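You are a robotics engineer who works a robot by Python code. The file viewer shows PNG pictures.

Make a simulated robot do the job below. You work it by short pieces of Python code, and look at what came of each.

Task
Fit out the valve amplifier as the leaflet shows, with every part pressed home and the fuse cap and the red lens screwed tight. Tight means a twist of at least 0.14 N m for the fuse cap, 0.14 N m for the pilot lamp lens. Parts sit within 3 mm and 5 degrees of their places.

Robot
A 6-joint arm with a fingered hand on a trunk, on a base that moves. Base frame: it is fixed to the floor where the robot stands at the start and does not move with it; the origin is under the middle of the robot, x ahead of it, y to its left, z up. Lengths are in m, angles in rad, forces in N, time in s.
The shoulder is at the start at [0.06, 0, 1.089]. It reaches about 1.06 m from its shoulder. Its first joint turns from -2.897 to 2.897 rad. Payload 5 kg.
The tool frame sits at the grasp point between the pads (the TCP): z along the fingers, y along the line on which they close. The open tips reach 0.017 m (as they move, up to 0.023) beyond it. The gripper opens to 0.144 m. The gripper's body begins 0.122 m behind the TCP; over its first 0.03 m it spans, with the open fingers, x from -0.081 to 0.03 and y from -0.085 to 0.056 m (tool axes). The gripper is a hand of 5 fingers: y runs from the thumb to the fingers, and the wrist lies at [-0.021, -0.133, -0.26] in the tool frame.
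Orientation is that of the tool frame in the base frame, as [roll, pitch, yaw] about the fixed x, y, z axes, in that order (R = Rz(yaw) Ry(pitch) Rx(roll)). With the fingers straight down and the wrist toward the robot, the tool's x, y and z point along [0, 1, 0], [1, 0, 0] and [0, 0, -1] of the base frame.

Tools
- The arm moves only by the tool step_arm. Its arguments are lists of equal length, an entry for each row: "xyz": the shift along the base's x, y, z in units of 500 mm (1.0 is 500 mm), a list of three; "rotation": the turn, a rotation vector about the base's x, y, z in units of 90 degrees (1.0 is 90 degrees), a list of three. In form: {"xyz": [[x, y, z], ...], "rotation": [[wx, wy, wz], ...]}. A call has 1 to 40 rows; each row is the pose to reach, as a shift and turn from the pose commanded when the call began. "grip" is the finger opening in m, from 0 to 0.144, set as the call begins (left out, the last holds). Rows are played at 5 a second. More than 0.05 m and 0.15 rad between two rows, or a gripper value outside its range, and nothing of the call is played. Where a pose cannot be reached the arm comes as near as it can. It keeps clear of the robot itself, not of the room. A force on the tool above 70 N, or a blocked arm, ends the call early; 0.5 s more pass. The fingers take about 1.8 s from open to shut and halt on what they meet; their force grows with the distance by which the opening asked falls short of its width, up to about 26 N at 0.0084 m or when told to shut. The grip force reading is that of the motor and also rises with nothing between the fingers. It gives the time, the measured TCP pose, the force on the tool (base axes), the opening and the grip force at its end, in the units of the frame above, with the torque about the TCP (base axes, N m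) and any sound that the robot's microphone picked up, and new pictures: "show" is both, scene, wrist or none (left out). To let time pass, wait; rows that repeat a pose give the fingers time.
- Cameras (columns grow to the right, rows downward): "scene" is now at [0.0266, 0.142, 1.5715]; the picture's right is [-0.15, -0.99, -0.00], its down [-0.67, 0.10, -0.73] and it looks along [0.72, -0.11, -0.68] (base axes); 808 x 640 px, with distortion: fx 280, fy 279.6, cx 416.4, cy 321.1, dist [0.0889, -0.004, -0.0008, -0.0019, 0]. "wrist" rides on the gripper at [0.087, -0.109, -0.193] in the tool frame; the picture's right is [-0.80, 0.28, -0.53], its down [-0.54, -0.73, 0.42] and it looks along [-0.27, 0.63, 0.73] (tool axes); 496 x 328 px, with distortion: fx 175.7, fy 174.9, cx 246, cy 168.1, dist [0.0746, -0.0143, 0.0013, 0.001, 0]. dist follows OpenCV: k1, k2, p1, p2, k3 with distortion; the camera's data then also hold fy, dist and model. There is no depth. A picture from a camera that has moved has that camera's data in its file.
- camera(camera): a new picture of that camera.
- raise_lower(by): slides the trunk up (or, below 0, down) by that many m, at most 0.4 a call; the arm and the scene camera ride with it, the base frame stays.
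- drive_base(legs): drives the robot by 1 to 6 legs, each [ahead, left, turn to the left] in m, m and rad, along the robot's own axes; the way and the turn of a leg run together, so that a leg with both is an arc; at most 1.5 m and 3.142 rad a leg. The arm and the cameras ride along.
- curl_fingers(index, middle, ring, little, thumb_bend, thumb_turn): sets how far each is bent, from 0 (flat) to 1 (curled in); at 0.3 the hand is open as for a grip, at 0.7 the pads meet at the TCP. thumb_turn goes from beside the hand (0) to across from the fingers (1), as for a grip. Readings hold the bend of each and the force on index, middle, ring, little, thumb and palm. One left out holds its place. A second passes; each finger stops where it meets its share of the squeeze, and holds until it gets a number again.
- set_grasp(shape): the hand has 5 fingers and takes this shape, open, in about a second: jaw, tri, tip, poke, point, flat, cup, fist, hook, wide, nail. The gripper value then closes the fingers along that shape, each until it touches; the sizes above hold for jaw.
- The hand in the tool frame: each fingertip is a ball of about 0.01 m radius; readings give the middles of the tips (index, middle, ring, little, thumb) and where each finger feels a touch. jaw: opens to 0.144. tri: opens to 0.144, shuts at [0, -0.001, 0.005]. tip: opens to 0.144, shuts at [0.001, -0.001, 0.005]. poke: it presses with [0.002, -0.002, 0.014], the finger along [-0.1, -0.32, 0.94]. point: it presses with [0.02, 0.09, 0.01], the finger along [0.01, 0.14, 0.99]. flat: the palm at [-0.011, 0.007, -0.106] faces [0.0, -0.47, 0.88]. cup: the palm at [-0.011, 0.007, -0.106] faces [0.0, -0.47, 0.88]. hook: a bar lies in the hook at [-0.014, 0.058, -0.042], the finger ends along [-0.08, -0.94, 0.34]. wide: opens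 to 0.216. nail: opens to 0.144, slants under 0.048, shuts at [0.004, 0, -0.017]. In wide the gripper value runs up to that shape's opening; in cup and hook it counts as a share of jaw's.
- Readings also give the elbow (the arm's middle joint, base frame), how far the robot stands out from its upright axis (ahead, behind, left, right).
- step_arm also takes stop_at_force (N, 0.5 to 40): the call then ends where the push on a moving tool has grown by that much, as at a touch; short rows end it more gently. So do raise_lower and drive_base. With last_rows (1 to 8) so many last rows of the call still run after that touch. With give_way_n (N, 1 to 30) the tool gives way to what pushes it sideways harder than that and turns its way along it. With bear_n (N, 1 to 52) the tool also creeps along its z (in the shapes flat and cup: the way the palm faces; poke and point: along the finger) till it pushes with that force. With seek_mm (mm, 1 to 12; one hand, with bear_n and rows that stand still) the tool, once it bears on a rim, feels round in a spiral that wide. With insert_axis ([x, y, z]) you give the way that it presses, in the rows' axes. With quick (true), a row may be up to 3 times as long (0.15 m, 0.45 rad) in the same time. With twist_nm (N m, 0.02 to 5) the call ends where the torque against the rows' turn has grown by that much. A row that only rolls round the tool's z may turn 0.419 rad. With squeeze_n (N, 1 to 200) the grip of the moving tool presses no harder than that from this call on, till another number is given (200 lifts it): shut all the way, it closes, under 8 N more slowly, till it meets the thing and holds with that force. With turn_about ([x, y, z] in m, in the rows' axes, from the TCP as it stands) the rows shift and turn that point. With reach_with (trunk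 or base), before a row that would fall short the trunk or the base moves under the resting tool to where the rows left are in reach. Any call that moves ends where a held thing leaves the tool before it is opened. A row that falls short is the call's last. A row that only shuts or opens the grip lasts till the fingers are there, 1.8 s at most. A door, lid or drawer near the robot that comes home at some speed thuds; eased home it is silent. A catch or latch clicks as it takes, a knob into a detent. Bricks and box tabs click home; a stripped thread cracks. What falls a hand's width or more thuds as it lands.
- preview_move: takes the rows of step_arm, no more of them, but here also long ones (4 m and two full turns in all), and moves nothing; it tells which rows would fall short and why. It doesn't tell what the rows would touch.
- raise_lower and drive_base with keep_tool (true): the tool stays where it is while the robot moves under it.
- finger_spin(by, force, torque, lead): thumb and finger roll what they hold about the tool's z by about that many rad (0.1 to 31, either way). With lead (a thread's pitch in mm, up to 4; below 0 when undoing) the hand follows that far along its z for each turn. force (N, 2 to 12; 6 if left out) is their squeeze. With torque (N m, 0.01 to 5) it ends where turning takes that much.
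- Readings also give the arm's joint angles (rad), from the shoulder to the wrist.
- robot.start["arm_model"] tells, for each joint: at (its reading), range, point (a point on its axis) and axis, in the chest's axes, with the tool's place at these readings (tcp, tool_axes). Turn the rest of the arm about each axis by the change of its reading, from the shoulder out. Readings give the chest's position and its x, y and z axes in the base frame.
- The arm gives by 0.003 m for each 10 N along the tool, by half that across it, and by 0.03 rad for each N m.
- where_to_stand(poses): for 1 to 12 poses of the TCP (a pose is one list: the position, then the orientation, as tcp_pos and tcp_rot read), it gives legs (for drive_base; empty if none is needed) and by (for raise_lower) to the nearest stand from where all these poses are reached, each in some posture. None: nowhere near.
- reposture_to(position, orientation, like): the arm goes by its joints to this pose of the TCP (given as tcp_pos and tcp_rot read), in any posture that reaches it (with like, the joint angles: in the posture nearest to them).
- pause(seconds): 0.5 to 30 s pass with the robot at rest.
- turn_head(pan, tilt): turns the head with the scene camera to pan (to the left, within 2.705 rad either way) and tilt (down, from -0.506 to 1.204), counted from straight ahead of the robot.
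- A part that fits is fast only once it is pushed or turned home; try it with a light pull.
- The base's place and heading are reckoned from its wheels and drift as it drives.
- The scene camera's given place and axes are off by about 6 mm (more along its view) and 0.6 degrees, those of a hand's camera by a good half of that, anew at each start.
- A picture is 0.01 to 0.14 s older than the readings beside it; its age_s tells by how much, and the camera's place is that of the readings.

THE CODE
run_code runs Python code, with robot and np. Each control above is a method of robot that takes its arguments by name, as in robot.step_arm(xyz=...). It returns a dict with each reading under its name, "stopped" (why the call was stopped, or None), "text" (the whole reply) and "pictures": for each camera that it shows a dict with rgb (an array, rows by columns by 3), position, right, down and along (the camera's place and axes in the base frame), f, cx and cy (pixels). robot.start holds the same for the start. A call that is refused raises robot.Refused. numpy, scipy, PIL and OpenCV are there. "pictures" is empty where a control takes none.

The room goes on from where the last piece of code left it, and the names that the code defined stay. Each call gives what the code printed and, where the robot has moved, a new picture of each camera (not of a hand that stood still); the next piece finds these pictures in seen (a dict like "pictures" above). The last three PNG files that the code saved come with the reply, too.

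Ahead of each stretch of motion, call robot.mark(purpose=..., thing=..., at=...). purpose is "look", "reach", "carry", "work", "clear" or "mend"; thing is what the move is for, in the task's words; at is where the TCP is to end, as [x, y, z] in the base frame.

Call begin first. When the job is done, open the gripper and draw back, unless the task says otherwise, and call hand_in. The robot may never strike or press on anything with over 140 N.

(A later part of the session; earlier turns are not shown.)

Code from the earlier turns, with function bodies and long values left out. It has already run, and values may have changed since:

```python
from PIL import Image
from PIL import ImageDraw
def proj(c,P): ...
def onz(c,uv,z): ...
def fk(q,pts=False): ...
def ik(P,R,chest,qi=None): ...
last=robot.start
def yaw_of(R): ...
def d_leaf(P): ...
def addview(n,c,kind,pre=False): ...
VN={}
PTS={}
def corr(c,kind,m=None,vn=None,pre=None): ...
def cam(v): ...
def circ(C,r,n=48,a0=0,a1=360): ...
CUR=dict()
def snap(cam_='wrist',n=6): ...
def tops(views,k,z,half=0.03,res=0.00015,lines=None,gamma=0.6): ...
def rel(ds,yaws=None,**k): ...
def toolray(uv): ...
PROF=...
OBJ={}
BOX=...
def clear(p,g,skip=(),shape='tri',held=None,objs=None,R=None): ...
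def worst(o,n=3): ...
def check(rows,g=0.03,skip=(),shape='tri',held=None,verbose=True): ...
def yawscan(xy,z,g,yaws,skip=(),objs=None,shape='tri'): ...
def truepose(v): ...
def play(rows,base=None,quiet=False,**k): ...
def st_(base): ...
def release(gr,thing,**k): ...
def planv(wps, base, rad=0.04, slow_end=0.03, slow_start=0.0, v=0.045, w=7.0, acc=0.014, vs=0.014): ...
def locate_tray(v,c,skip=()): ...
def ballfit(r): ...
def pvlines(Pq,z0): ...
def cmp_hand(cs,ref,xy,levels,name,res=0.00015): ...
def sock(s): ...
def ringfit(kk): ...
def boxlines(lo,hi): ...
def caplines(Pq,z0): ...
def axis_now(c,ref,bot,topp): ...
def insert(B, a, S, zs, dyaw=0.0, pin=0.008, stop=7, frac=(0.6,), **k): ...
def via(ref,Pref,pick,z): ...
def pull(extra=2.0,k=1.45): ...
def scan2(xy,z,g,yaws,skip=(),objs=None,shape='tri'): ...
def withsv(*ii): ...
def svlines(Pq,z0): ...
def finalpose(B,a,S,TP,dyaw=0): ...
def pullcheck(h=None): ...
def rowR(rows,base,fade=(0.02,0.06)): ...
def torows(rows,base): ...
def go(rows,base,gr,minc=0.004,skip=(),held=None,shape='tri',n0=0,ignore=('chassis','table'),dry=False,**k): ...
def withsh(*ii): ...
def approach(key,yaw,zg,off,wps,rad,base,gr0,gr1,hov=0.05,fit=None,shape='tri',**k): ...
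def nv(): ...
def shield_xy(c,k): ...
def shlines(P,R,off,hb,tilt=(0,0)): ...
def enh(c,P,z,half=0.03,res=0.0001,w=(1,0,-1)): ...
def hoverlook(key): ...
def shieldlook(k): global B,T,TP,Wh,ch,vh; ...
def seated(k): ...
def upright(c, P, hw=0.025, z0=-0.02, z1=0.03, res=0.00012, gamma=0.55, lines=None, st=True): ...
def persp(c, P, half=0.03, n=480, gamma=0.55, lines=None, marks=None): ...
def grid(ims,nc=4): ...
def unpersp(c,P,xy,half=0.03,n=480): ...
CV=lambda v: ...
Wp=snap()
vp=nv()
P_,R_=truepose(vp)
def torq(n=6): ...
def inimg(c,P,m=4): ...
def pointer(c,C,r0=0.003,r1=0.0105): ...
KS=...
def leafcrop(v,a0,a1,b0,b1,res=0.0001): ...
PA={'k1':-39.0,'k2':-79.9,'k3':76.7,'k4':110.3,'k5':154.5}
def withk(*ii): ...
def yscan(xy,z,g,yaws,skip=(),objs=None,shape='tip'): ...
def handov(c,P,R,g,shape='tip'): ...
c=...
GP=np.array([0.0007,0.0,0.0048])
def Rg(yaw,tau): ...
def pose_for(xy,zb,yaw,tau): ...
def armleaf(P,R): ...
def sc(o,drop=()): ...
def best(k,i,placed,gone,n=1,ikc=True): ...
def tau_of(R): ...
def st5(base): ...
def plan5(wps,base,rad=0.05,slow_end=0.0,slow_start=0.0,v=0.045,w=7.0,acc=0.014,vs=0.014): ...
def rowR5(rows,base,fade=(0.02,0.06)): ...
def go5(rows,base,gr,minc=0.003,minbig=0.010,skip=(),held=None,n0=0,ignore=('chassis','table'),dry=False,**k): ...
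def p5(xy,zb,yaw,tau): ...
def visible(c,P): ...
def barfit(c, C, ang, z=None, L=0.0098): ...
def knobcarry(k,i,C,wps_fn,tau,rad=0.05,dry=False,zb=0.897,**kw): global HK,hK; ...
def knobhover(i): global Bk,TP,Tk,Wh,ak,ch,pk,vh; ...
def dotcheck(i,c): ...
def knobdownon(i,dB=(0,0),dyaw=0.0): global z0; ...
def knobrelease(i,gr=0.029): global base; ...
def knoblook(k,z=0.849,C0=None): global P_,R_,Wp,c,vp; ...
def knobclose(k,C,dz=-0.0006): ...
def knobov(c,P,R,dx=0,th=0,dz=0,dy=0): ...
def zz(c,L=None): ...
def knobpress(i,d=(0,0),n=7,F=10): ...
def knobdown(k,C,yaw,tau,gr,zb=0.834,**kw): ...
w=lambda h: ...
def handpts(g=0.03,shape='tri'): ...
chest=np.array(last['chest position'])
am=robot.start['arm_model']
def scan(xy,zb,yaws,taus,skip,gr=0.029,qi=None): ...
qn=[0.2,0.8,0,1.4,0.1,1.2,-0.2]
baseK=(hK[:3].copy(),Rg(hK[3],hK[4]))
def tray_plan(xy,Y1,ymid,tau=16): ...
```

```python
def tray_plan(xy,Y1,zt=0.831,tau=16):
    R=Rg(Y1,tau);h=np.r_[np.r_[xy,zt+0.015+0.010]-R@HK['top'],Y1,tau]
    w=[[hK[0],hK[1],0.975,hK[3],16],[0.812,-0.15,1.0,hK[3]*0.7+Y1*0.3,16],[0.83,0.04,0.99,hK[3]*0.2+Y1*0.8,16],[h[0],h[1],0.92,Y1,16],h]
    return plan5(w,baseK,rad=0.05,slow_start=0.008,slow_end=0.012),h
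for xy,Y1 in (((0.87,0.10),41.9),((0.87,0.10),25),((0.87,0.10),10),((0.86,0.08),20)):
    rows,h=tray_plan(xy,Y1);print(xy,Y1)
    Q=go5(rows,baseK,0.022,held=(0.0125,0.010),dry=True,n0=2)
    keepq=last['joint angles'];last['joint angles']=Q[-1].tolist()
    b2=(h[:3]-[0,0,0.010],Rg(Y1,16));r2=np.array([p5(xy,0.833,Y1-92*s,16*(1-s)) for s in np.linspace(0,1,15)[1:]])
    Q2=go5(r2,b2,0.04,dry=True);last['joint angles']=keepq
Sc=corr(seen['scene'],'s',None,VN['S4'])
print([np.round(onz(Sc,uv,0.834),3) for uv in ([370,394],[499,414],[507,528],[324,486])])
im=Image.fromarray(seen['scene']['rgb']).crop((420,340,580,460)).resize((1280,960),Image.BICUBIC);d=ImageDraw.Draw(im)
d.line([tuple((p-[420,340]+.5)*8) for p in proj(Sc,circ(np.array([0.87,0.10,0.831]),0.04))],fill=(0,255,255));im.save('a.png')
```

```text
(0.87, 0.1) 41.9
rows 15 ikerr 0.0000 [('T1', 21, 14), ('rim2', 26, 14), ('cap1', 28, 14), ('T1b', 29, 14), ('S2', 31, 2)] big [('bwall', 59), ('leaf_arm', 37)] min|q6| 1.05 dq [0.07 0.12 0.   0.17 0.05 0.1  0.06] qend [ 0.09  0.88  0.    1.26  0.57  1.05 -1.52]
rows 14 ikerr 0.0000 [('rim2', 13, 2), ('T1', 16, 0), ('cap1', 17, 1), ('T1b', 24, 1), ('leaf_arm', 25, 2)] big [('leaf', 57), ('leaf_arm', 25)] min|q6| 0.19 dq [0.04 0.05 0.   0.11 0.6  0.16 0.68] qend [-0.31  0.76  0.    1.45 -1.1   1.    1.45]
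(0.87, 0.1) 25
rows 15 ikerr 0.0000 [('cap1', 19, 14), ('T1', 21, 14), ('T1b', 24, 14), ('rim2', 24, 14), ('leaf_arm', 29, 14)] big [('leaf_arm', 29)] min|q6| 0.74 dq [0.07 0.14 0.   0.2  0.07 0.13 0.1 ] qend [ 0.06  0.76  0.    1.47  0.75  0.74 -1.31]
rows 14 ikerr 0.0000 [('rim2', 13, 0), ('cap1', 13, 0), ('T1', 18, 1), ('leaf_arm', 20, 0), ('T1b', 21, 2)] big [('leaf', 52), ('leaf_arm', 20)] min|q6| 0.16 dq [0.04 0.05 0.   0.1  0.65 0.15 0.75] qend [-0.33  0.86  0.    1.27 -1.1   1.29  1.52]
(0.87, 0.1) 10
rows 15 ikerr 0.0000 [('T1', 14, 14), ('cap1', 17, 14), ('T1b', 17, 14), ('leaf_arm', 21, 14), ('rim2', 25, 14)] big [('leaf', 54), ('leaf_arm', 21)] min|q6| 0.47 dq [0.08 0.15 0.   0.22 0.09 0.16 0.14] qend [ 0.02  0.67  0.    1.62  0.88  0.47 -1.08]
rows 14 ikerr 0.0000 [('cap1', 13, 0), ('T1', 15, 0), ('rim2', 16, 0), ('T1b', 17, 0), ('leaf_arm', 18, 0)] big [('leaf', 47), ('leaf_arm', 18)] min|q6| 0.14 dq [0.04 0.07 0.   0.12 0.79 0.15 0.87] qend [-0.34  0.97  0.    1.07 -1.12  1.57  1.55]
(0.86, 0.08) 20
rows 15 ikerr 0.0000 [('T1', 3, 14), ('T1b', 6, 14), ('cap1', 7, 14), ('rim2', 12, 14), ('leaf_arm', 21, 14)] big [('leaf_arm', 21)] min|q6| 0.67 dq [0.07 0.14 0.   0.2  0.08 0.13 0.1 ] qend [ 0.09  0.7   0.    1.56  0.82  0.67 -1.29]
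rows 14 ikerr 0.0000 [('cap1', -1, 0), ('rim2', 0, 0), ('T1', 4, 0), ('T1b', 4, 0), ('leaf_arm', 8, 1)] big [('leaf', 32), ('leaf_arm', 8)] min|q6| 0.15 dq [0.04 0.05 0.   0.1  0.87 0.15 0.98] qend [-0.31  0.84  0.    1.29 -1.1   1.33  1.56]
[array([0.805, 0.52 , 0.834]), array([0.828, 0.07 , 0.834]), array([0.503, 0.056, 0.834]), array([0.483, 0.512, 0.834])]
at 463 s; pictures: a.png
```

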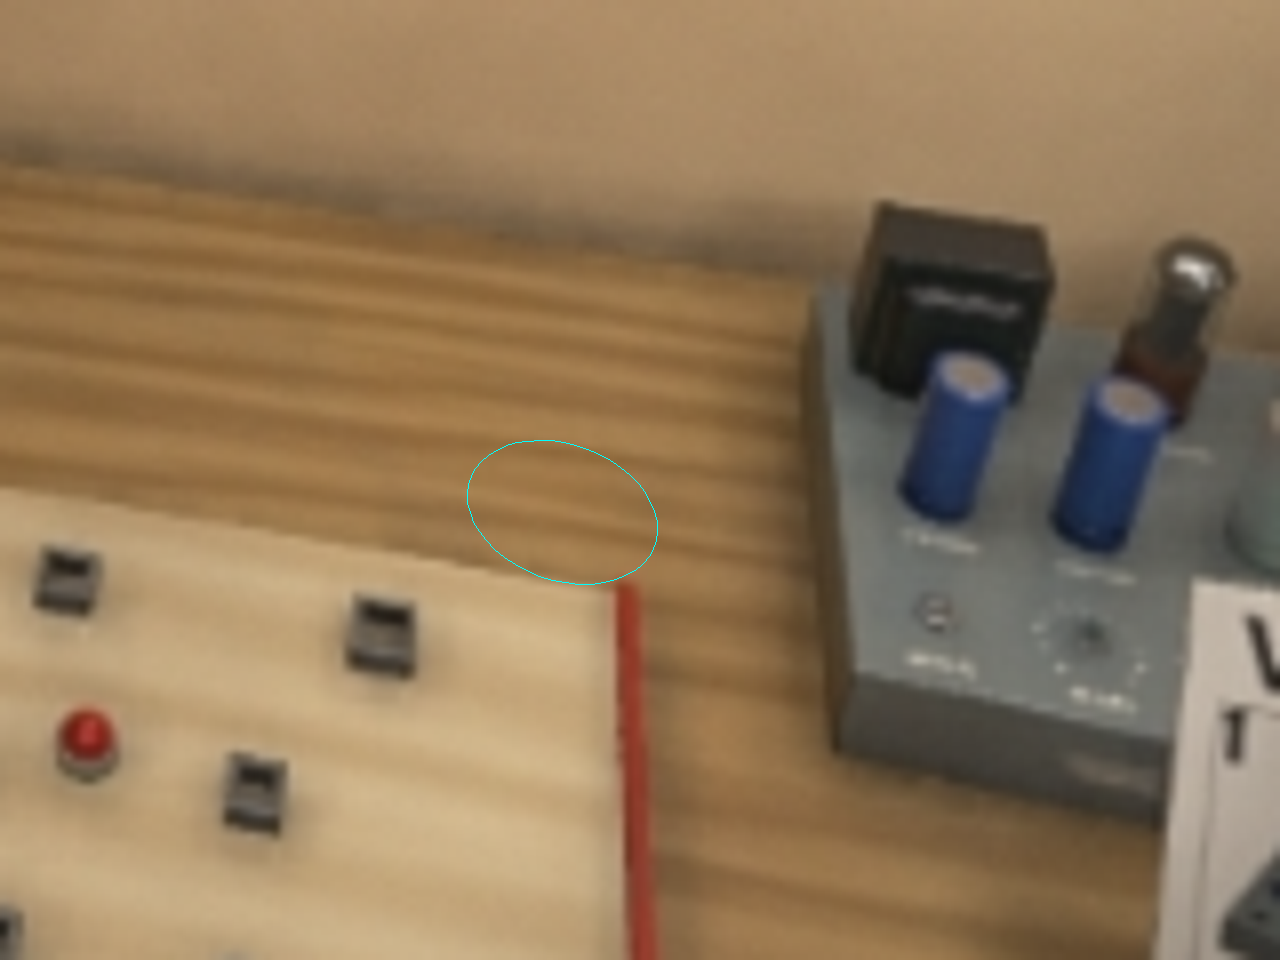

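```python
BOX['rim2']=((0.48,0.058,0.83),(0.83,0.072,0.842))
for xy,Y1 in (((0.885,0.15),41.9),((0.885,0.15),35),((0.90,0.16),41.9)):
    rows,h=tray_plan(xy,Y1);print(xy,Y1)
    Q=go5(rows,baseK,0.022,held=(0.0125,0.010),dry=True,n0=2)
    keepq=last['joint angles'];last['joint angles']=Q[-1].tolist()
    for pw in (0.35,0.6,1.0):
        b2=(h[:3]-[0,0,0.010],Rg(Y1,16));r2=np.array([p5(xy,0.833,Y1-92*s,16*max(0,1-s/pw)) for s in np.linspace(0,1,15)[1:]])
        Q2=go5(r2,b2,0.04,dry=True)
    last['joint angles']=keepq
```

```text
(0.885, 0.15) 41.9
rows 16 ikerr 0.0000 [('S2', 31, 2), ('S3', 31, 2), ('cap1', 41, 7), ('leaf_arm', 42, 15), ('bwall', 44, 14)] big [('bwall', 44), ('leaf_arm', 42)] min|q6| 1.02 dq [0.07 0.12 0.   0.17 0.05 0.1  0.06] qend [ 0.01  0.91  0.    1.19  0.57  1.02 -1.43]
rows 14 ikerr 0.0000 [('st_pv2', 37, 7), ('rim2', 44, 0), ('leaf_arm', 45, 0), ('T1', 48, 0), ('bwall', 48, 0)] big [('bwall', 48), ('leaf_arm', 45)] min|q6| 0.27 dq [0.05 0.07 0.   0.14 0.52 0.21 0.62] qend [-0.37  0.84  0.    1.3  -1.08  1.1   1.41]
rows 14 ikerr 0.0000 [('st_pv2', 37, 7), ('leaf_arm', 43, 0), ('rim2', 44, 0), ('T1', 46, 0), ('bwall', 48, 0)] big [('bwall', 48), ('leaf_arm', 43)] min|q6| 0.26 dq [0.04 0.06 0.   0.12 0.5  0.18 0.61] qend [-0.37  0.84  0.    1.3  -1.08  1.1   1.41]
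rows 14 ikerr 0.0000 [('st_pv2', 37, 8), ('leaf_arm', 42, 0), ('rim2', 44, 0), ('T1', 45, 0), ('bwall', 47, 0)] big [('bwall', 47), ('leaf_arm', 42)] min|q6| 0.23 dq [0.04 0.05 0.   0.11 0.53 0.16 0.63] qend [-0.37  0.84  0.    1.3  -1.08  1.1   1.41]
(0.885, 0.15) 35
rows 16 ikerr 0.0000 [('S2', 31, 2), ('S3', 31, 2), ('cap1', 40, 7), ('leaf_arm', 44, 15), ('cap2', 44, 6)] big [('bwall', 49), ('leaf_arm', 44)] min|q6| 0.89 dq [0.07 0.13 0.   0.18 0.06 0.11 0.07] qend [ 0.    0.86  0.    1.29  0.64  0.89 -1.33]
rows 14 ikerr 0.0000 [('st_pv2', 37, 6), ('leaf_arm', 45, 0), ('rim2', 46, 0), ('T1', 52, 0), ('bwall', 54, 0)] big [('bwall', 54), ('leaf_arm', 45)] min|q6| 0.27 dq [0.05 0.06 0.   0.12 0.57 0.2  0.64] qend [-0.38  0.88  0.    1.22 -1.09  1.22  1.44]
rows 14 ikerr 0.0000 [('st_pv2', 37, 6), ('leaf_arm', 42, 0), ('rim2', 46, 0), ('T1', 50, 0), ('bwall', 54, 0)] big [('bwall', 54), ('leaf_arm', 42)] min|q6| 0.24 dq [0.04 0.05 0.   0.11 0.53 0.17 0.6 ] qend [-0.38  0.88  0.    1.22 -1.09  1.22  1.44]
rows 14 ikerr 0.0000 [('st_pv2', 37, 7), ('leaf_arm', 41, 0), ('rim2', 46, 0), ('T1', 49, 0), ('bwall', 53, 0)] big [('bwall', 53), ('leaf_arm', 41)] min|q6| 0.22 dq [0.04 0.05 0.   0.1  0.54 0.16 0.65] qend [-0.38  0.88  0.    1.22 -1.09  1.22  1.44]
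(0.9, 0.16) 41.9
rows 17 ikerr 0.0000 [('bwall', 29, 15), ('S3', 30, 2), ('S2', 30, 2), ('cap1', 41, 7), ('leaf_arm', 45, 16)] big [('bwall', 29), ('leaf_arm', 45)] min|q6| 1.04 dq [0.07 0.12 0.   0.16 0.05 0.09 0.06] qend [-0.    0.96  0.    1.1   0.54  1.04 -1.38]
rows 14 ikerr 0.0000 [('bwall', 33, 0), ('st_pv2', 49, 6), ('leaf_arm', 50, 0), ('T1', 54, 0), ('rim2', 60, 0)] big [('bwall', 33), ('leaf_arm', 50)] min|q6| 0.31 dq [0.05 0.08 0.   0.15 0.47 0.21 0.57] qend [-0.38  0.89  0.    1.21 -1.07  1.14  1.37]
rows 14 ikerr 0.0000 [('bwall', 33, 0), ('leaf_arm', 46, 0), ('st_pv2', 49, 7), ('T1', 52, 0), ('rim2', 59, 0)] big [('bwall', 33), ('leaf_arm', 46)] min|q6| 0.29 dq [0.04 0.07 0.   0.13 0.45 0.18 0.55] qend [-0.38  0.89  0.    1.21 -1.07  1.14  1.37]
rows 14 ikerr 0.0000 [('bwall', 32, 0), ('leaf_arm', 45, 0), ('st_pv2', 49, 7), ('T1', 51, 0), ('rim2', 59, 0)] big [('bwall', 32), ('leaf_arm', 45)] min|q6| 0.27 dq [0.04 0.06 0.   0.12 0.47 0.17 0.56] qend [-0.38  0.89  0.    1.21 -1.07  1.14  1.37]
at 463 s; pictures: none, as the robot has not moved
```

```python
SPOT=np.array([0.885,0.15]);rows,h=tray_plan(SPOT,41.9)
robot.mark(purpose='mend',thing='knob',at=(h[:3]-[0,0,0.01]).tolist())
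r=go5(rows,baseK,0.022,held=(0.0125,0.010),n0=2)
print(r.get('touch'),r.get('heard'))
W=snap(n=10);v=nv();addview(v,W,'w');cc=cam(v);Pn,Rn=truepose(v);Tk=Pn+Rn@HK['top'];print(Tk)
b=barfit(cc,Tk,-1.0);print((b[0]-Tk)*1000,b[1:])
Image.fromarray(persp(cc,Tk,half=0.04,n=600,gamma=0.7,lines=[circ(Tk,0.0122)])).save('a.png')
```

```text
rows 16 ikerr 0.0000 [('S2', 31, 2), ('S3', 31, 2), ('cap1', 41, 7), ('leaf_arm', 42, 15), ('bwall', 44, 14)] big [('bwall', 44), ('leaf_arm', 42)] min|q6| 1.02 dq [0.07 0.12 0.   0.17 0.05 0.1  0.06] qend [ 0.01  0.91  0.    1.19  0.57  1.02 -1.43]
t 466.7 P [0.8873 0.1492 0.8551] yaw 41.5 tilt [-10.83  11.86] F [1.1, -0.5, -0.3] T [-0.02, 0.0, -0.01] w 0.0175 gf 16.5 ff [15.3, 0.0, 0.0, 0.0, 15.2, 0.0] stop None
   aim [ 0.8869  0.1488  0.8551 41.9    16.    ] err [0.3 0.4 0. ]
[[0.0013, 0.012, 0.0056], None, None, None, [0.0022, -0.0124, 0.0031]] None
[0.8854 0.1504 0.8561]
[0.8903 1.1412 0.    ] (np.float64(-2.1147441547965773), np.float64(2.0765613218478887))
at 467 s; pictures: scene, wrist, a.png
```

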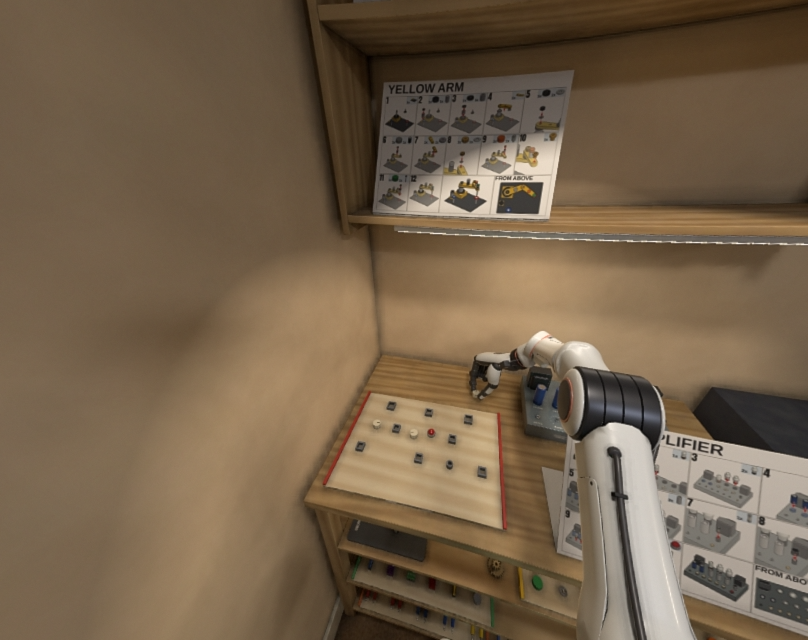

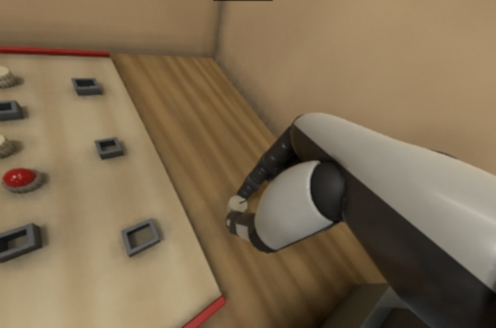

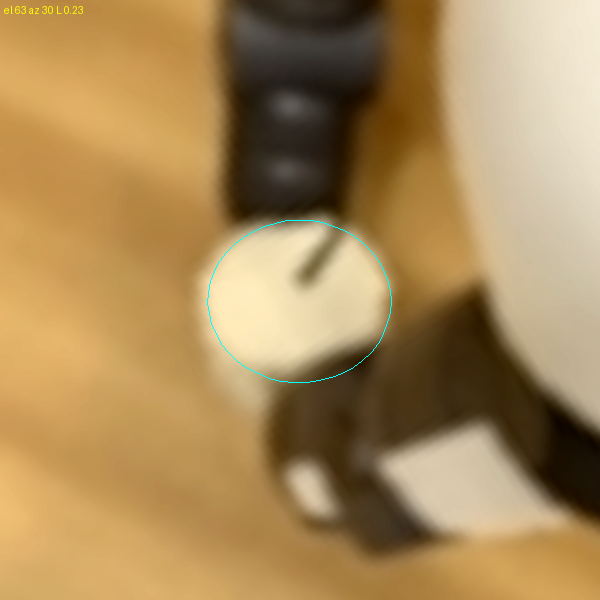

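```python
zA=CUR['P'][2]
r=rel([[0,0,-z*0.001] for z in (3,6,8,9.5,11,12.5,14)],stop_at_force=2)
print('bottom z %.4f'%(Tk[2]-0.015+CUR['P'][2]-zA),r.get('touch'),r['text'][:200])
```

```text
t 468.5 P [0.888  0.1481 0.8414] yaw 41.6 tilt [-10.57  11.97] F [-0.3, -0.3, -0.3] T [0.03, -0.01, 0.0] w 0.0176 gf 15.6 ff [15.4, 0.0, 0.1, 0.0, 15.3, 0.0] stop None
bottom z 0.8273 [[0.0013, 0.0123, 0.0057], None, None, None, [0.0013, -0.0122, 0.0041]] time_s: 468.5
tcp_pos: [0.8872, 0.1479, 0.8414]
tcp_rot: [-3.14, -0.284, 2.295]
force: [-0.3, -0.3, -0.3]
wrist_torque: [0.03, -0.01, 0.0]
width: 0.0176
gripper_force: 15.6
shape: tip
bend: [0.64, 1.0
at 469 s; pictures: scene, wrist
```

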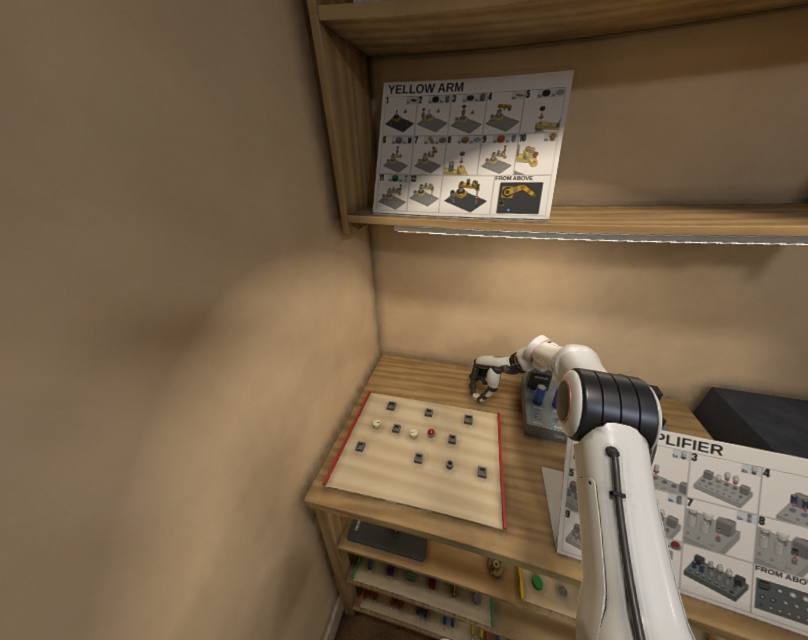

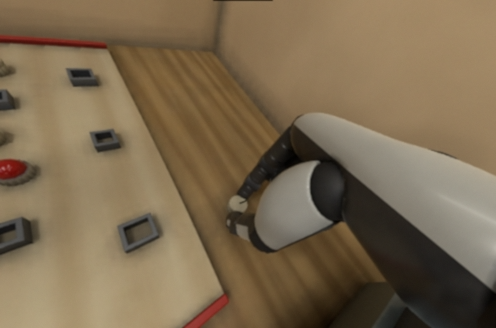

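```python
r=rel([[0,0,-z*0.001] for z in np.arange(1.5,15.1,1.5)],stop_at_force=2)
print('bottom z %.4f'%(Tk[2]-0.015+CUR['P'][2]-zA),r.get('touch'))
```

```text
t 469.7 P [0.8873 0.149  0.8388] yaw 41.5 tilt [-10.63  12.  ] F [0.7, 0.5, 0.9] T [0.04, -0.01, -0.01] w 0.0176 gf 15.7 ff [15.7, 0.1, 0.0, 0.0, 15.7, 0.0] stop stopped in row 4: the force on the tool changed by as much as was asked; the commanded pose now lies on the row's line, as far along as the tool got
    {'stopped in row 4': "the force on the tool changed by as much as was asked; the commanded pose now lies on the row's line, as far along as the tool got"}
bottom z 0.8247 [[0.0014, 0.011, 0.0061], None, None, None, [0.0017, -0.0114, 0.0043]]
at 470 s; pictures: scene, wrist
```

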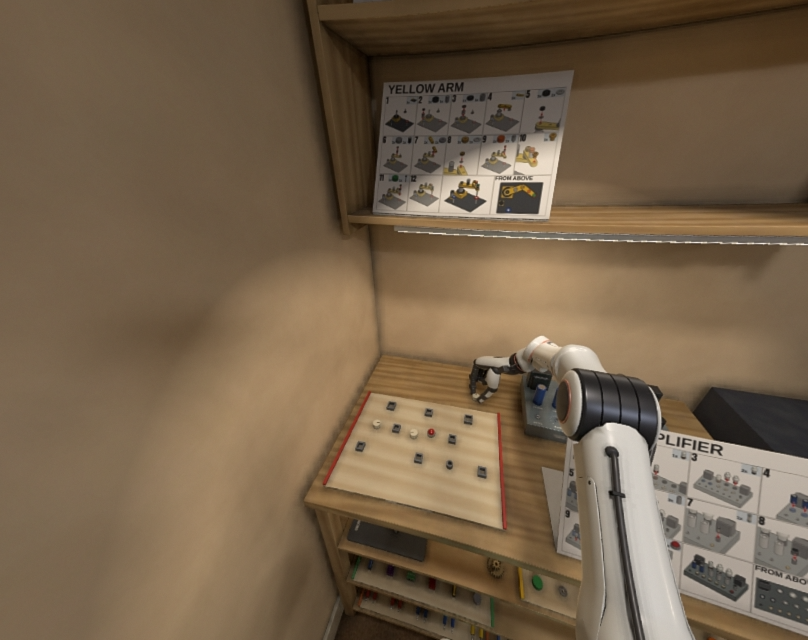

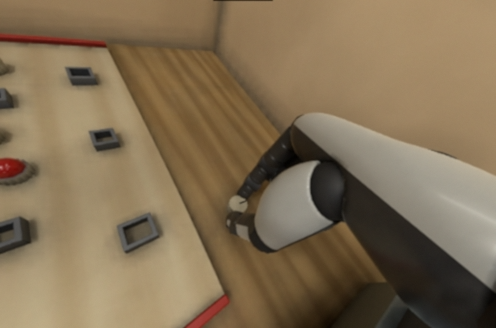

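```python
W=snap(n=10);v=nv();addview(v,W,'w');cc=cam(v);Pn,Rn=truepose(v);Tk=Pn+Rn@HK['top']
b=barfit(cc,Tk,-1.0);print(Tk,(b[0]-Tk)*1000,b[1:])
C1=np.r_[(Tk+0.7*(b[0]-Tk))[:2],Tk[2]];ZB=Tk[2]-0.015
Y1=yaw_of(Rn);PTS['k1']=C1;PA['k1']=Y1-42.9;OBJ['k1']=('k',C1[:2].copy(),ZB);print(C1,ZB,PA['k1'])
ss=np.array([0.04,0.11,0.19,0.27,0.34,0.40,0.45,0.49,0.53,0.57,0.61,0.66,0.73,0.81,0.89,0.96,1.0])
r2=np.array([st5((Pn,Rn))]+[p5(C1,ZB+0.0005+0.003*min(1,s/0.1,(1-s)/0.1),Y1-92*s,16*max(0,1-s/0.4)) for s in ss])
Q2=go5(r2,(Pn,Rn),0.04,dry=True,skip=('k1',));print(np.round(Q2[:,4:],2).tolist())
```

```text
[0.8853 0.1502 0.8397] [0.9036 1.0127 0.    ] (np.float64(-3.4247206604690636), np.float64(1.7982840525422787))
[0.886  0.1509 0.8397] 0.8247272192597924 -1.404734888281574
rows 18 ikerr 0.0000 [('leaf_arm', 33, 0), ('st_pv2', 36, 10), ('T1', 40, 0), ('rim2', 41, 0), ('bwall', 43, 0)] big [('bwall', 43), ('leaf_arm', 33)] min|q6| 0.27 dq [0.05 0.07 0.   0.11 0.5  0.19 0.57] qend [-0.37  0.85  0.    1.3  -1.09  1.09  1.43]
[[0.59, 1.0, -1.44], [0.59, 1.0, -1.44], [0.63, 0.89, -1.39], [0.68, 0.71, -1.28], [0.69, 0.52, -1.11], [0.54, 0.36, -0.79], [0.14, 0.27, -0.26], [-0.36, 0.28, 0.31], [-0.58, 0.31, 0.58], [-0.71, 0.35, 0.75], [-0.81, 0.39, 0.88], [-0.88, 0.45, 0.99], [-0.94, 0.5, 1.07], [-0.98, 0.57, 1.15], [-1.03, 0.67, 1.24], [-1.06, 0.79, 1.31], [-1.07, 0.92, 1.37], [-1.08, 1.03, 1.41], [-1.09, 1.09, 1.43]]
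at 470 s; pictures: none, as the robot has not moved
```

```python
ss=np.array([0.04,0.11,0.19,0.26,0.31,0.35,0.38,0.41,0.45,0.50,0.57,0.65,0.73,0.81,0.89,0.96,1.0])
r2=np.array([st5((Pn,Rn))]+[p5(C1,ZB+0.0005+0.003*min(1,s/0.1,(1-s)/0.1),Y1-92*s,16*max(0,1-s/0.4)) for s in ss])
robot.mark(purpose='mend',thing='knob',at=r2[-1][:3].tolist())
r=go5(r2,(Pn,Rn),0.04,skip=('k1',),grip=0.04)
def knoblook2(k,z,C0=None):
    global Wp,vp,c,P_,R_
    Wp=snap(n=10);vp=nv();addview(vp,Wp,'w');c=cam(vp);P_,R_=truepose(vp)
    C=np.r_[(PTS[k] if C0 is None else C0)[:2],z];ang=PA[k]
    for it in range(3): C,a_,e=barfit(c,C,ang)
    u0=np.array([np.cos(np.radians(ang)),np.sin(np.radians(ang)),0]);u=np.array([np.cos(np.radians(a_)),np.sin(np.radians(a_)),0])
    C=C+0.006*u-0.0062*u0
    print(vp,P_,'yaw %.1f tau %.1f'%(yaw_of(R_),tau_of(R_)),'knob',np.round((C-PTS[k])*1000,1),'pointer %.1f (e %.2f) map %.1f'%(a_,e,PA[k]),'off pinch',np.round(R_.T@(np.r_[C[:2],z-0.005]-P_)-GP,4))
    Image.fromarray(np.hstack([tops([c],C,z,half=0.025,res=0.0001,lines=[circ(C,0.0122),[C+0.0125*u0,C+0.02*u0]],gamma=0.8),persp(c,C-[0,0,0.005],half=0.03,n=500,gamma=0.7,lines=[circ(C,0.0122),circ(np.r_[C[:2],z-0.015],0.0122)])])).save('a.png')
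    return C,a_
C,ang=knoblook2('k1',ZB+0.015)
```

```text
rows 18 ikerr 0.0000 [('leaf_arm', 33, 0), ('st_pv2', 36, 11), ('T1', 40, 0), ('rim2', 41, 0), ('bwall', 43, 0)] big [('bwall', 43), ('leaf_arm', 33)] min|q6| 0.26 dq [0.04 0.07 0.   0.11 0.29 0.19 0.36] qend [-0.37  0.85  0.    1.3  -1.09  1.09  1.43]
t 475.5 P [0.888  0.1489 0.839 ] yaw -50.3 tilt [ 0.03 -0.27] F [-0.4, 0.8, 0.2] T [0.0, -0.03, 0.02] w 0.0405 gf 0.0 ff [0.0, 0.0, 0.0, 0.0, 0.0, 0.0] stop None
   aim [  0.8854   0.1505   0.84   -50.5047   0.    ] err [ 2.5 -1.6 -1. ]
W117 [0.888  0.1489 0.839 ] yaw -50.3 tau -0.1 knob [-0.6 -1.1  0. ] pointer -3.2 (e 1.28) map -1.4 off pinch [-0.0021 -0.0024 -0.0005]
at 476 s; pictures: scene, wrist, a.png
```

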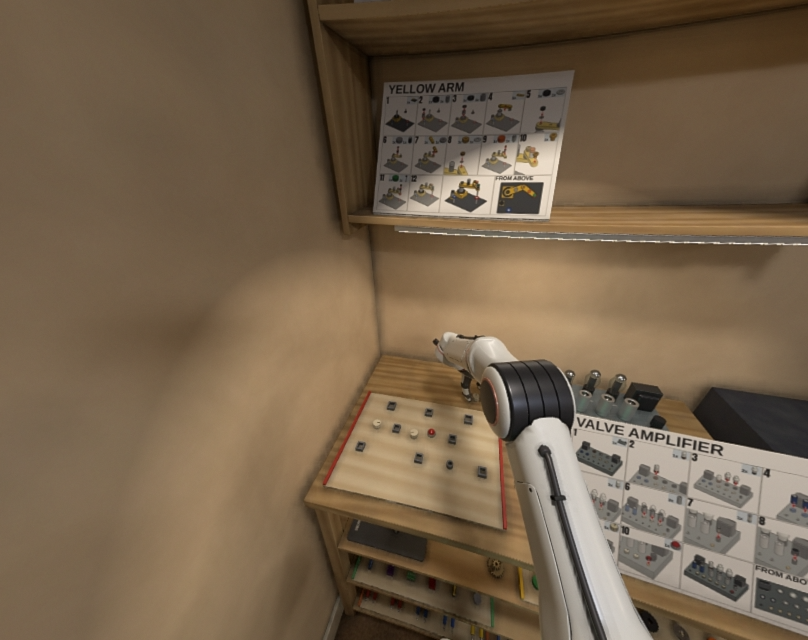

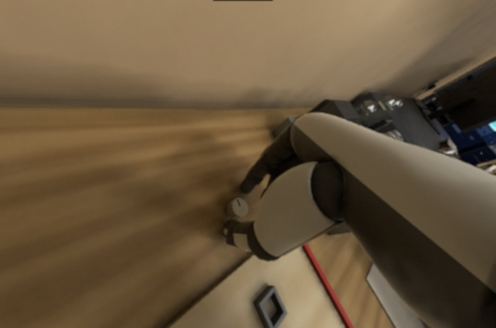

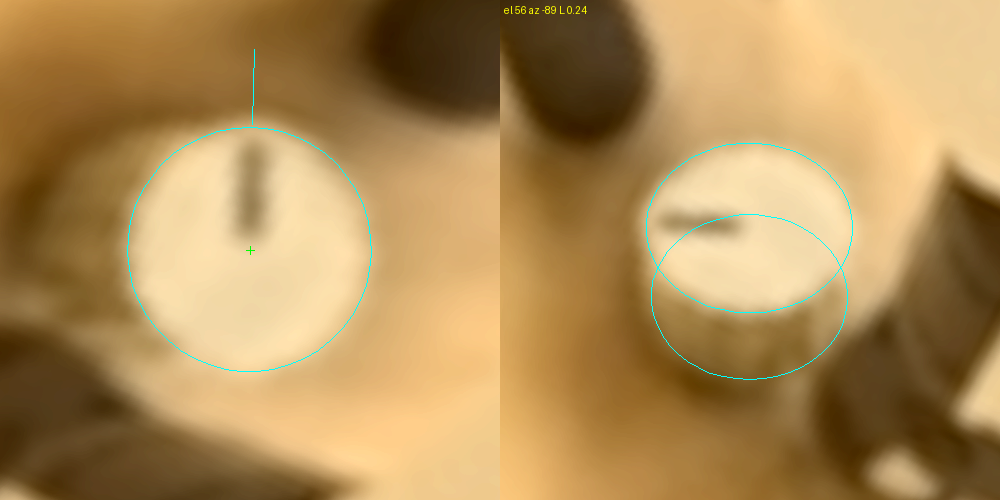

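```python
PA['k1']=-2.4
o=R_.T@(np.r_[C[:2],ZB+0.010]-P_)-GP;d=R_@np.r_[o[:2]*0.9,0]+[0,0,0.0002]
r=rel([d]*7,grip=0.0,squeeze_n=7.5);print(r['fingertips'],r.get('touch'))
C,ang=knoblook2('k1',ZB+0.015,C0=C)
```

```text
t 477.4 P [0.8869 0.1515 0.8388] yaw -50.3 tilt [ 0.   -0.35] F [0.06, 0.0, 0.02] T [-0.01, 0.0, -0.04] w 0.02 gf 7.6 ff [6.6, 0.0, 0.0, 0.0, 6.7, 0.0] stop None
[[0.0011, 0.0178, 0.0062], [-0.0109, -0.0047, -0.0768], [-0.0351, -0.0088, -0.0881], [-0.0508, -0.011, -0.0958], [0.0001, -0.0227, 0.0043]] [[0.0007, 0.0116, 0.0062], None, None, None, [0.0007, -0.0144, 0.0035]]
W118 [0.8869 0.1515 0.8388] yaw -50.3 tau -0.2 knob [ 2.7 -2.   0. ] pointer 26.9 (e 4.59) map -2.4 off pinch [-0.001   0.0031 -0.0007]
at 477 s; pictures: scene, wrist, a.png
```

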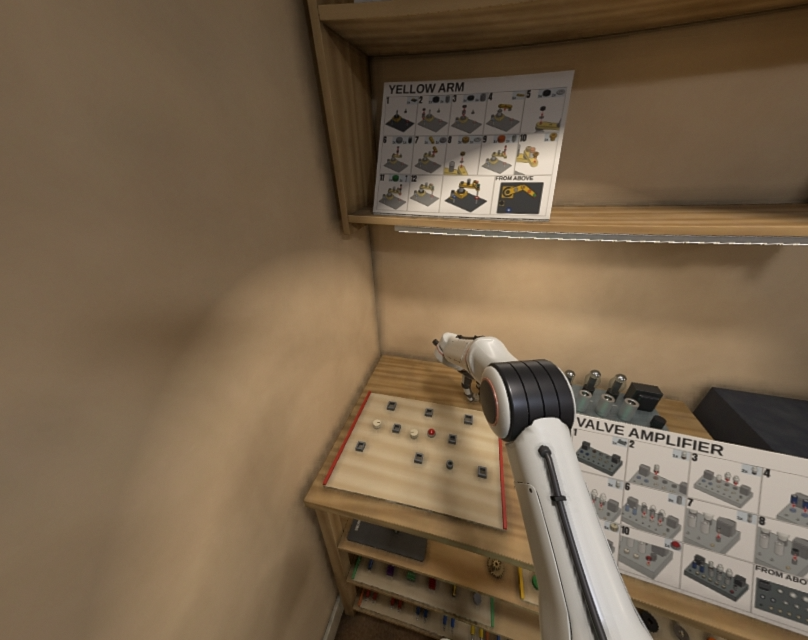

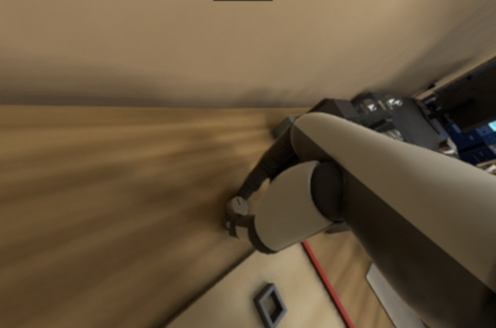

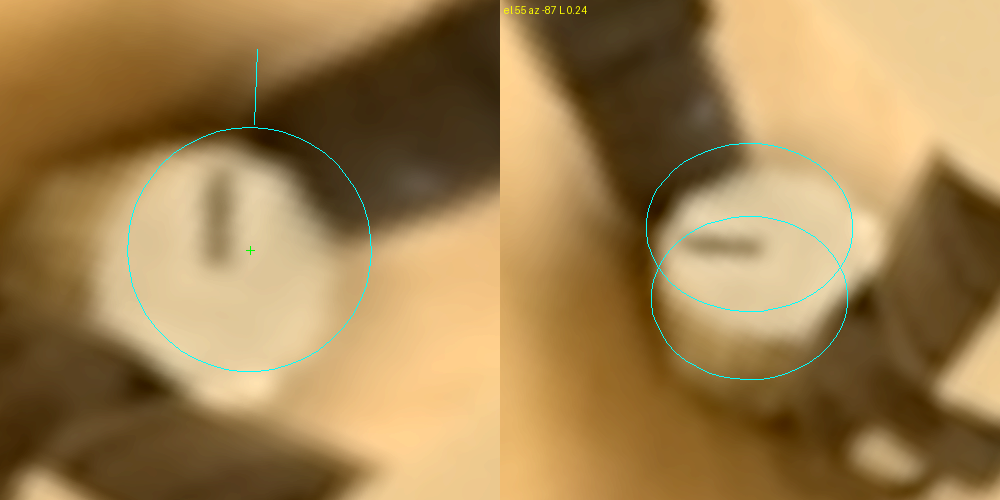

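```python
C,ang=knoblook2('k1',ZB+0.015,C0=C+[-0.0029,0.003,0])
OBJ.pop('k1');PA['k1']=0.5*(PA['k1']+ang)
HK=dict(top=R_.T@(C-P_),ax=R_.T@np.array([0,0,1.]),ptr=R_.T@np.array([np.cos(np.radians(PA['k1'])),np.sin(np.radians(PA['k1'])),0]),ref=c,C=C.copy(),pa=PA['k1'],k='k1');print(HK['top'])
w=lambda h:[[P_[0],P_[1],0.93,-50,0],[0.84,0.06,1.0,-52,0],[0.815,-0.12,1.0,-55,0],[h[0],h[1],0.99,h[3],0],[h[0],h[1],0.95,h[3],0]]
Q=knobcarry('k1',5,C,w,0,dry=True)
```

```text
W119 [0.8869 0.1515 0.8388] yaw -50.3 tau -0.2 knob [-0.   1.5  0. ] pointer -1.4 (e 0.97) map -2.4 off pinch [-0.0009 -0.0013 -0.0007]
[-0.0002 -0.0012 -0.0009]
hover [  0.8092  -0.2819   0.9111 -49.0821   0.    ]
rows 17 ikerr 0.0000 [('K5', 11, 16), ('K4', 15, 16), ('S3', 18, 16), ('fh', 21, 16), ('leaf', 38, 16)] big [('leaf', 38), ('leaf_arm', 43)] min|q6| 0.55 dq [0.09 0.1  0.   0.09 0.07 0.08 0.12] qend [ 0.35  0.53  0.    1.65 -0.83  0.55  0.91]
at 477 s; pictures: a.png
```

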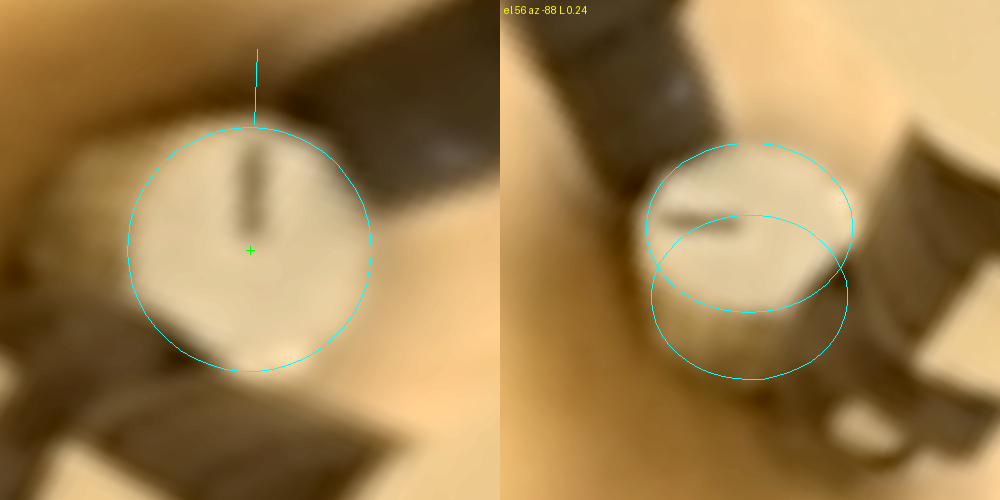

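```python
r=knobcarry('k1',5,C,w,0,squeeze_n=16)
knobhover(5)
```

```text
hover [  0.8092  -0.2819   0.9111 -49.0821   0.    ]
rows 17 ikerr 0.0000 [('K5', 11, 16), ('K4', 15, 16), ('S3', 18, 16), ('fh', 21, 16), ('leaf', 38, 16)] big [('leaf', 38), ('leaf_arm', 43)] min|q6| 0.55 dq [0.09 0.1  0.   0.09 0.07 0.08 0.12] qend [ 0.35  0.53  0.    1.65 -0.83  0.55  0.91]
t 481.9 P [ 0.8062 -0.2819  0.9091] yaw -49.1 tilt [0.14 0.22] F [0.2, -0.7, 0.2] T [0.02, 0.01, 0.02] w 0.0181 gf 16.3 ff [14.3, 0.0, 0.0, 0.1, 14.1, 0.0] stop None
   aim [  0.8092  -0.2819   0.9111 -49.0821   0.    ] err [-3.1  0.  -1.9]
W120 pnp [-0.6 -1.1  0.7  0.3 -0.2 -2.5] rms 0.12 n 30
W120 [ 0.8056 -0.2829  0.9098] yaw -49.3 bottom [ 0.8047 -0.282   0.8957] off [-3.6 -0.9] axis [-0.14 -0.58] pointer -0.9
bar now [ 1.12 -0.08] -2.6 at the pick [ 0.2  -0.12] 0.5 [[0.0011, 0.0111, 0.0059], None, None, None, [0.0014, -0.0136, 0.0041]]
at 482 s; pictures: scene, wrist, a.png
```

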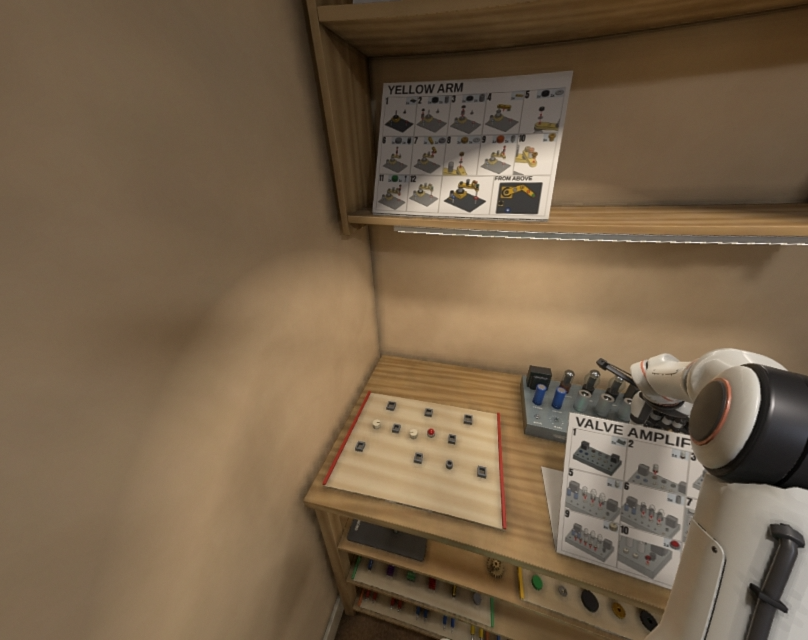

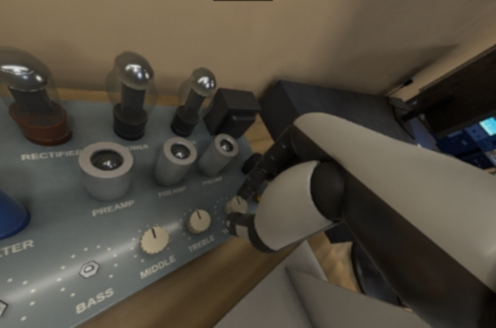

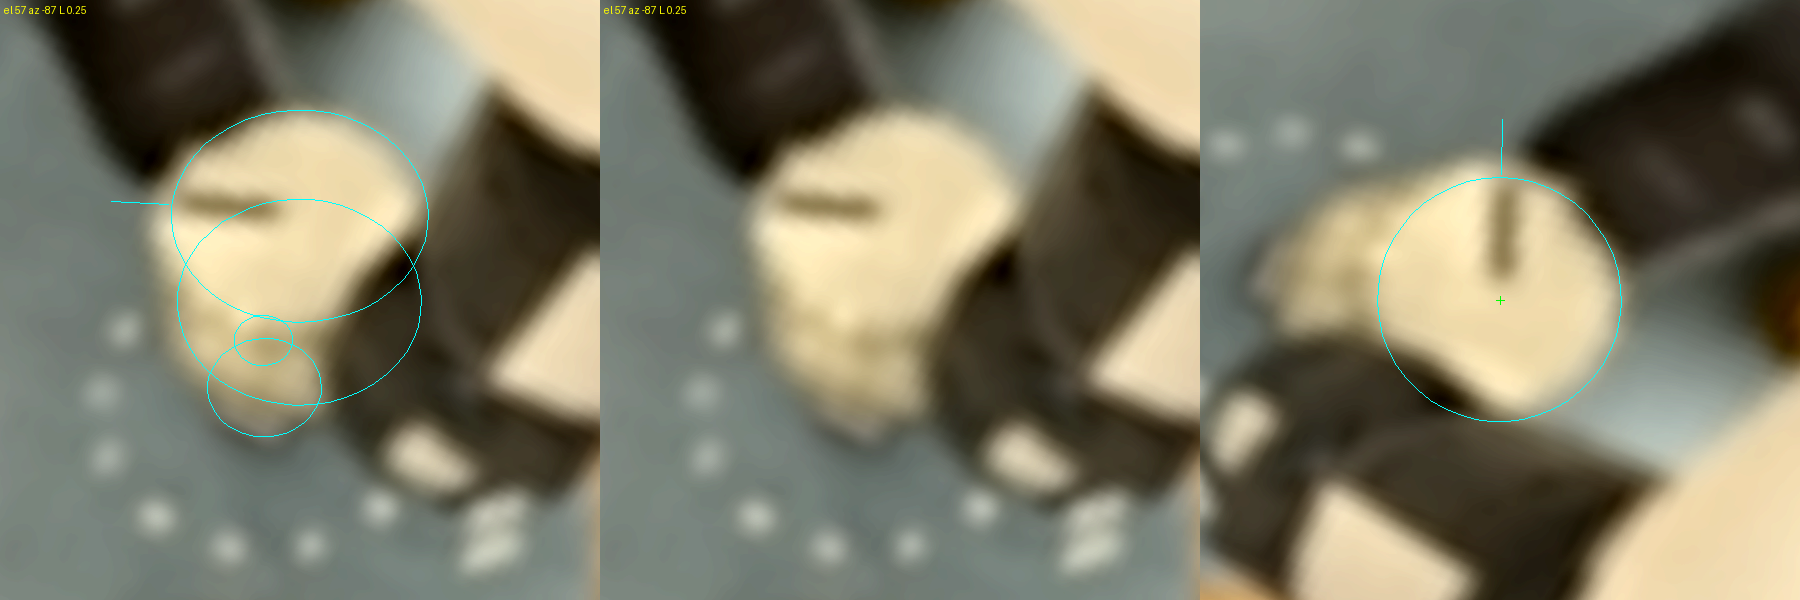

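```python
r=knobdownon(5,dB=(0.0009,0.0001),dyaw=1.3)
knobhover(5)
```

```text
shift [ 2.7  0.8 -6.7] turn [-0.58  0.14  1.3 ]
t 484.4 P [ 0.8101 -0.2819  0.8956] yaw -47.7 tilt [-0.15 -0.48] F [-0.7, -1.5, -0.7] T [-0.06, -0.04, -0.03] w 0.0181 gf 16.1 ff [15.3, 0.1, 0.1, 0.1, 13.9, 0.0] stop stopped in row 9: the force on the tool changed by as much as was asked; the commanded pose now lies on the row's line, as far along as the tool got
    {'heard': 'snap', 'stopped in row 9': "the force on the tool changed by as much as was asked; the commanded pose now lies on the row's line, as far along as the tool got"}
bottom z 0.8822 [[0.0012, 0.0123, 0.0065], None, None, None, [0.001, -0.013, 0.0037]]
W121 pnp [-1.4 -0.5 -0.7 -0.5 -0.4 -3. ] rms 0.10 n 28
W121 [ 0.8088 -0.2824  0.8948] yaw -47.9 bottom [ 0.8078 -0.2816  0.8808] off [-0.5 -0.5] axis [0.15 0.16] pointer 0.5
bar now [ 0.8  -0.65] -0.8 at the pick [ 0.2  -0.11] 0.5 [[0.0012, 0.0123, 0.0065], None, None, None, [0.001, -0.013, 0.0037]]
at 484 s; pictures: scene, wrist, a.png
```

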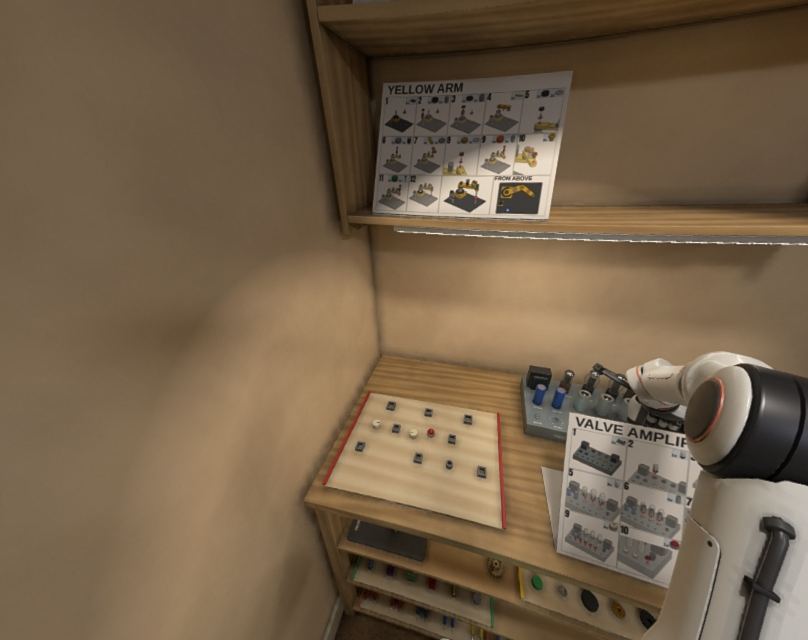

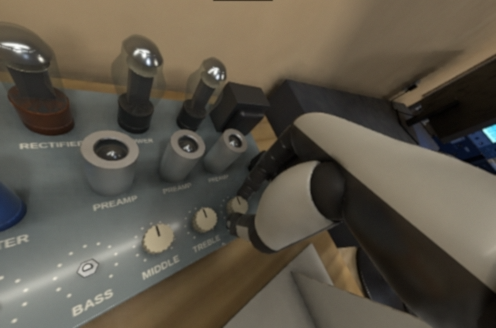

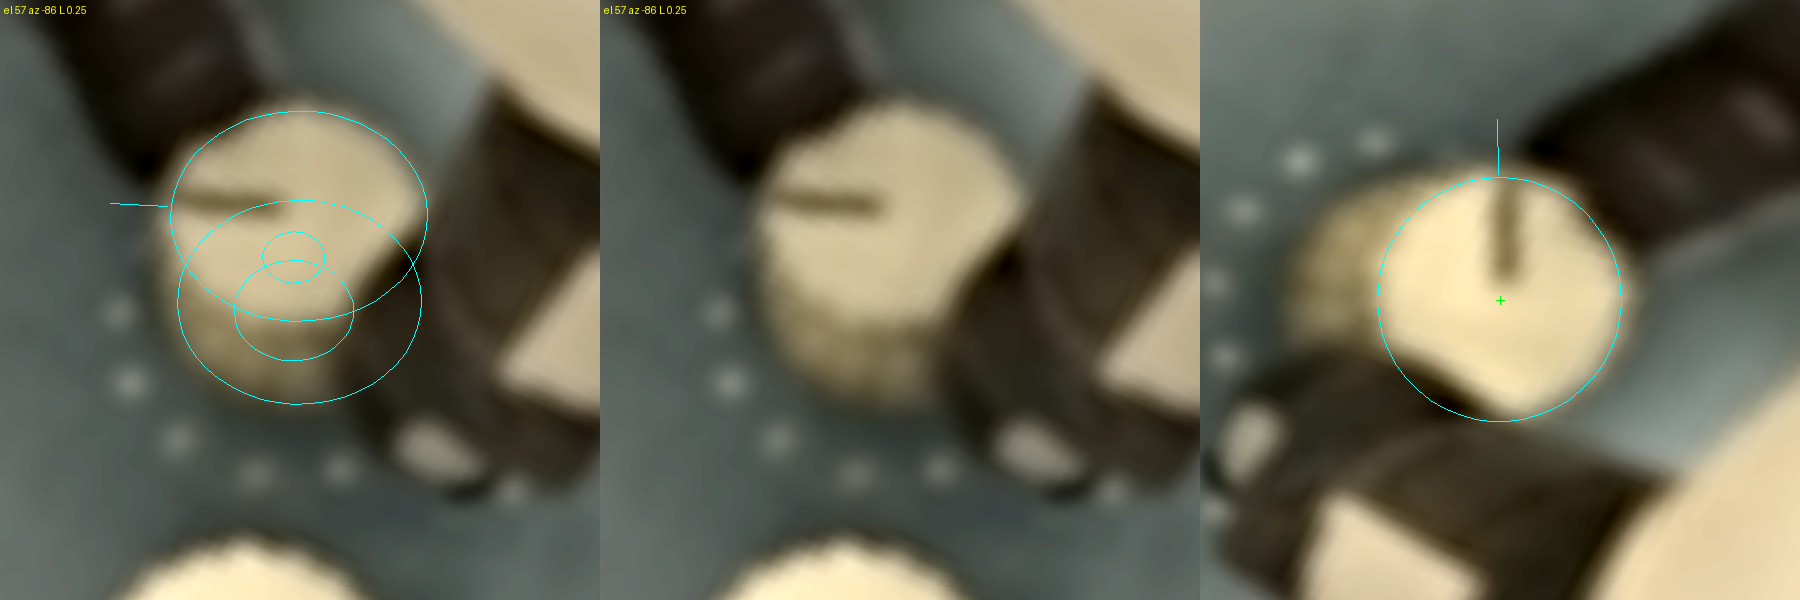

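```python
r=knobpress(5,(0,0),n=5)
Fz,dz=pullcheck((last['force'][2]+1.0)/1600+0.001)
print(Fz,dz)
```

```text
t 485.5 P [ 0.8092 -0.2832  0.8929] yaw -47.7 tilt [-0.01 -0.58] F [-2.82, -0.55, 7.94] T [-0.01, 0.01, -0.01] w 0.0189 gf 16.0 ff [15.3, 0.0, 0.0, 0.0, 16.9, 0.1] stop None
[-3.6, -0.3, 10.6] went 2.6 [[0.0016, 0.011, 0.0064], None, None, None, [0.0006, -0.0141, 0.0041]]
W122 pnp [ 0.1  0.7  0.7 -0.7 -0.5 -3. ] rms 0.15 n 28
W122 [ 0.8093 -0.2826  0.8936] yaw -47.8 bottom [ 0.8083 -0.2819  0.8795] off [ 0.  -0.8] axis [0.   0.27] pointer 0.6
bar now [ 0.51 -1.42] -0.2 at the pick [ 0.2  -0.11] 0.5 [[0.0016, 0.011, 0.0064], None, None, None, [0.0006, -0.0141, 0.0041]]
t 486.2 P [ 0.8091 -0.2812  0.8953] yaw -47.9 tilt [-0.28 -0.45] F [0.4, -1.6, -1.9] T [-0.04, -0.01, -0.01] w 0.0189 gf 16.0 ff [15.3, 0.1, 0.0, 0.0, 13.5, 0.0] stop None
pull: Fz -1.9, hand rose 2.3 mm of 8.2
-1.9 0.002347125252179838
at 486 s; pictures: scene, wrist, a.png
```

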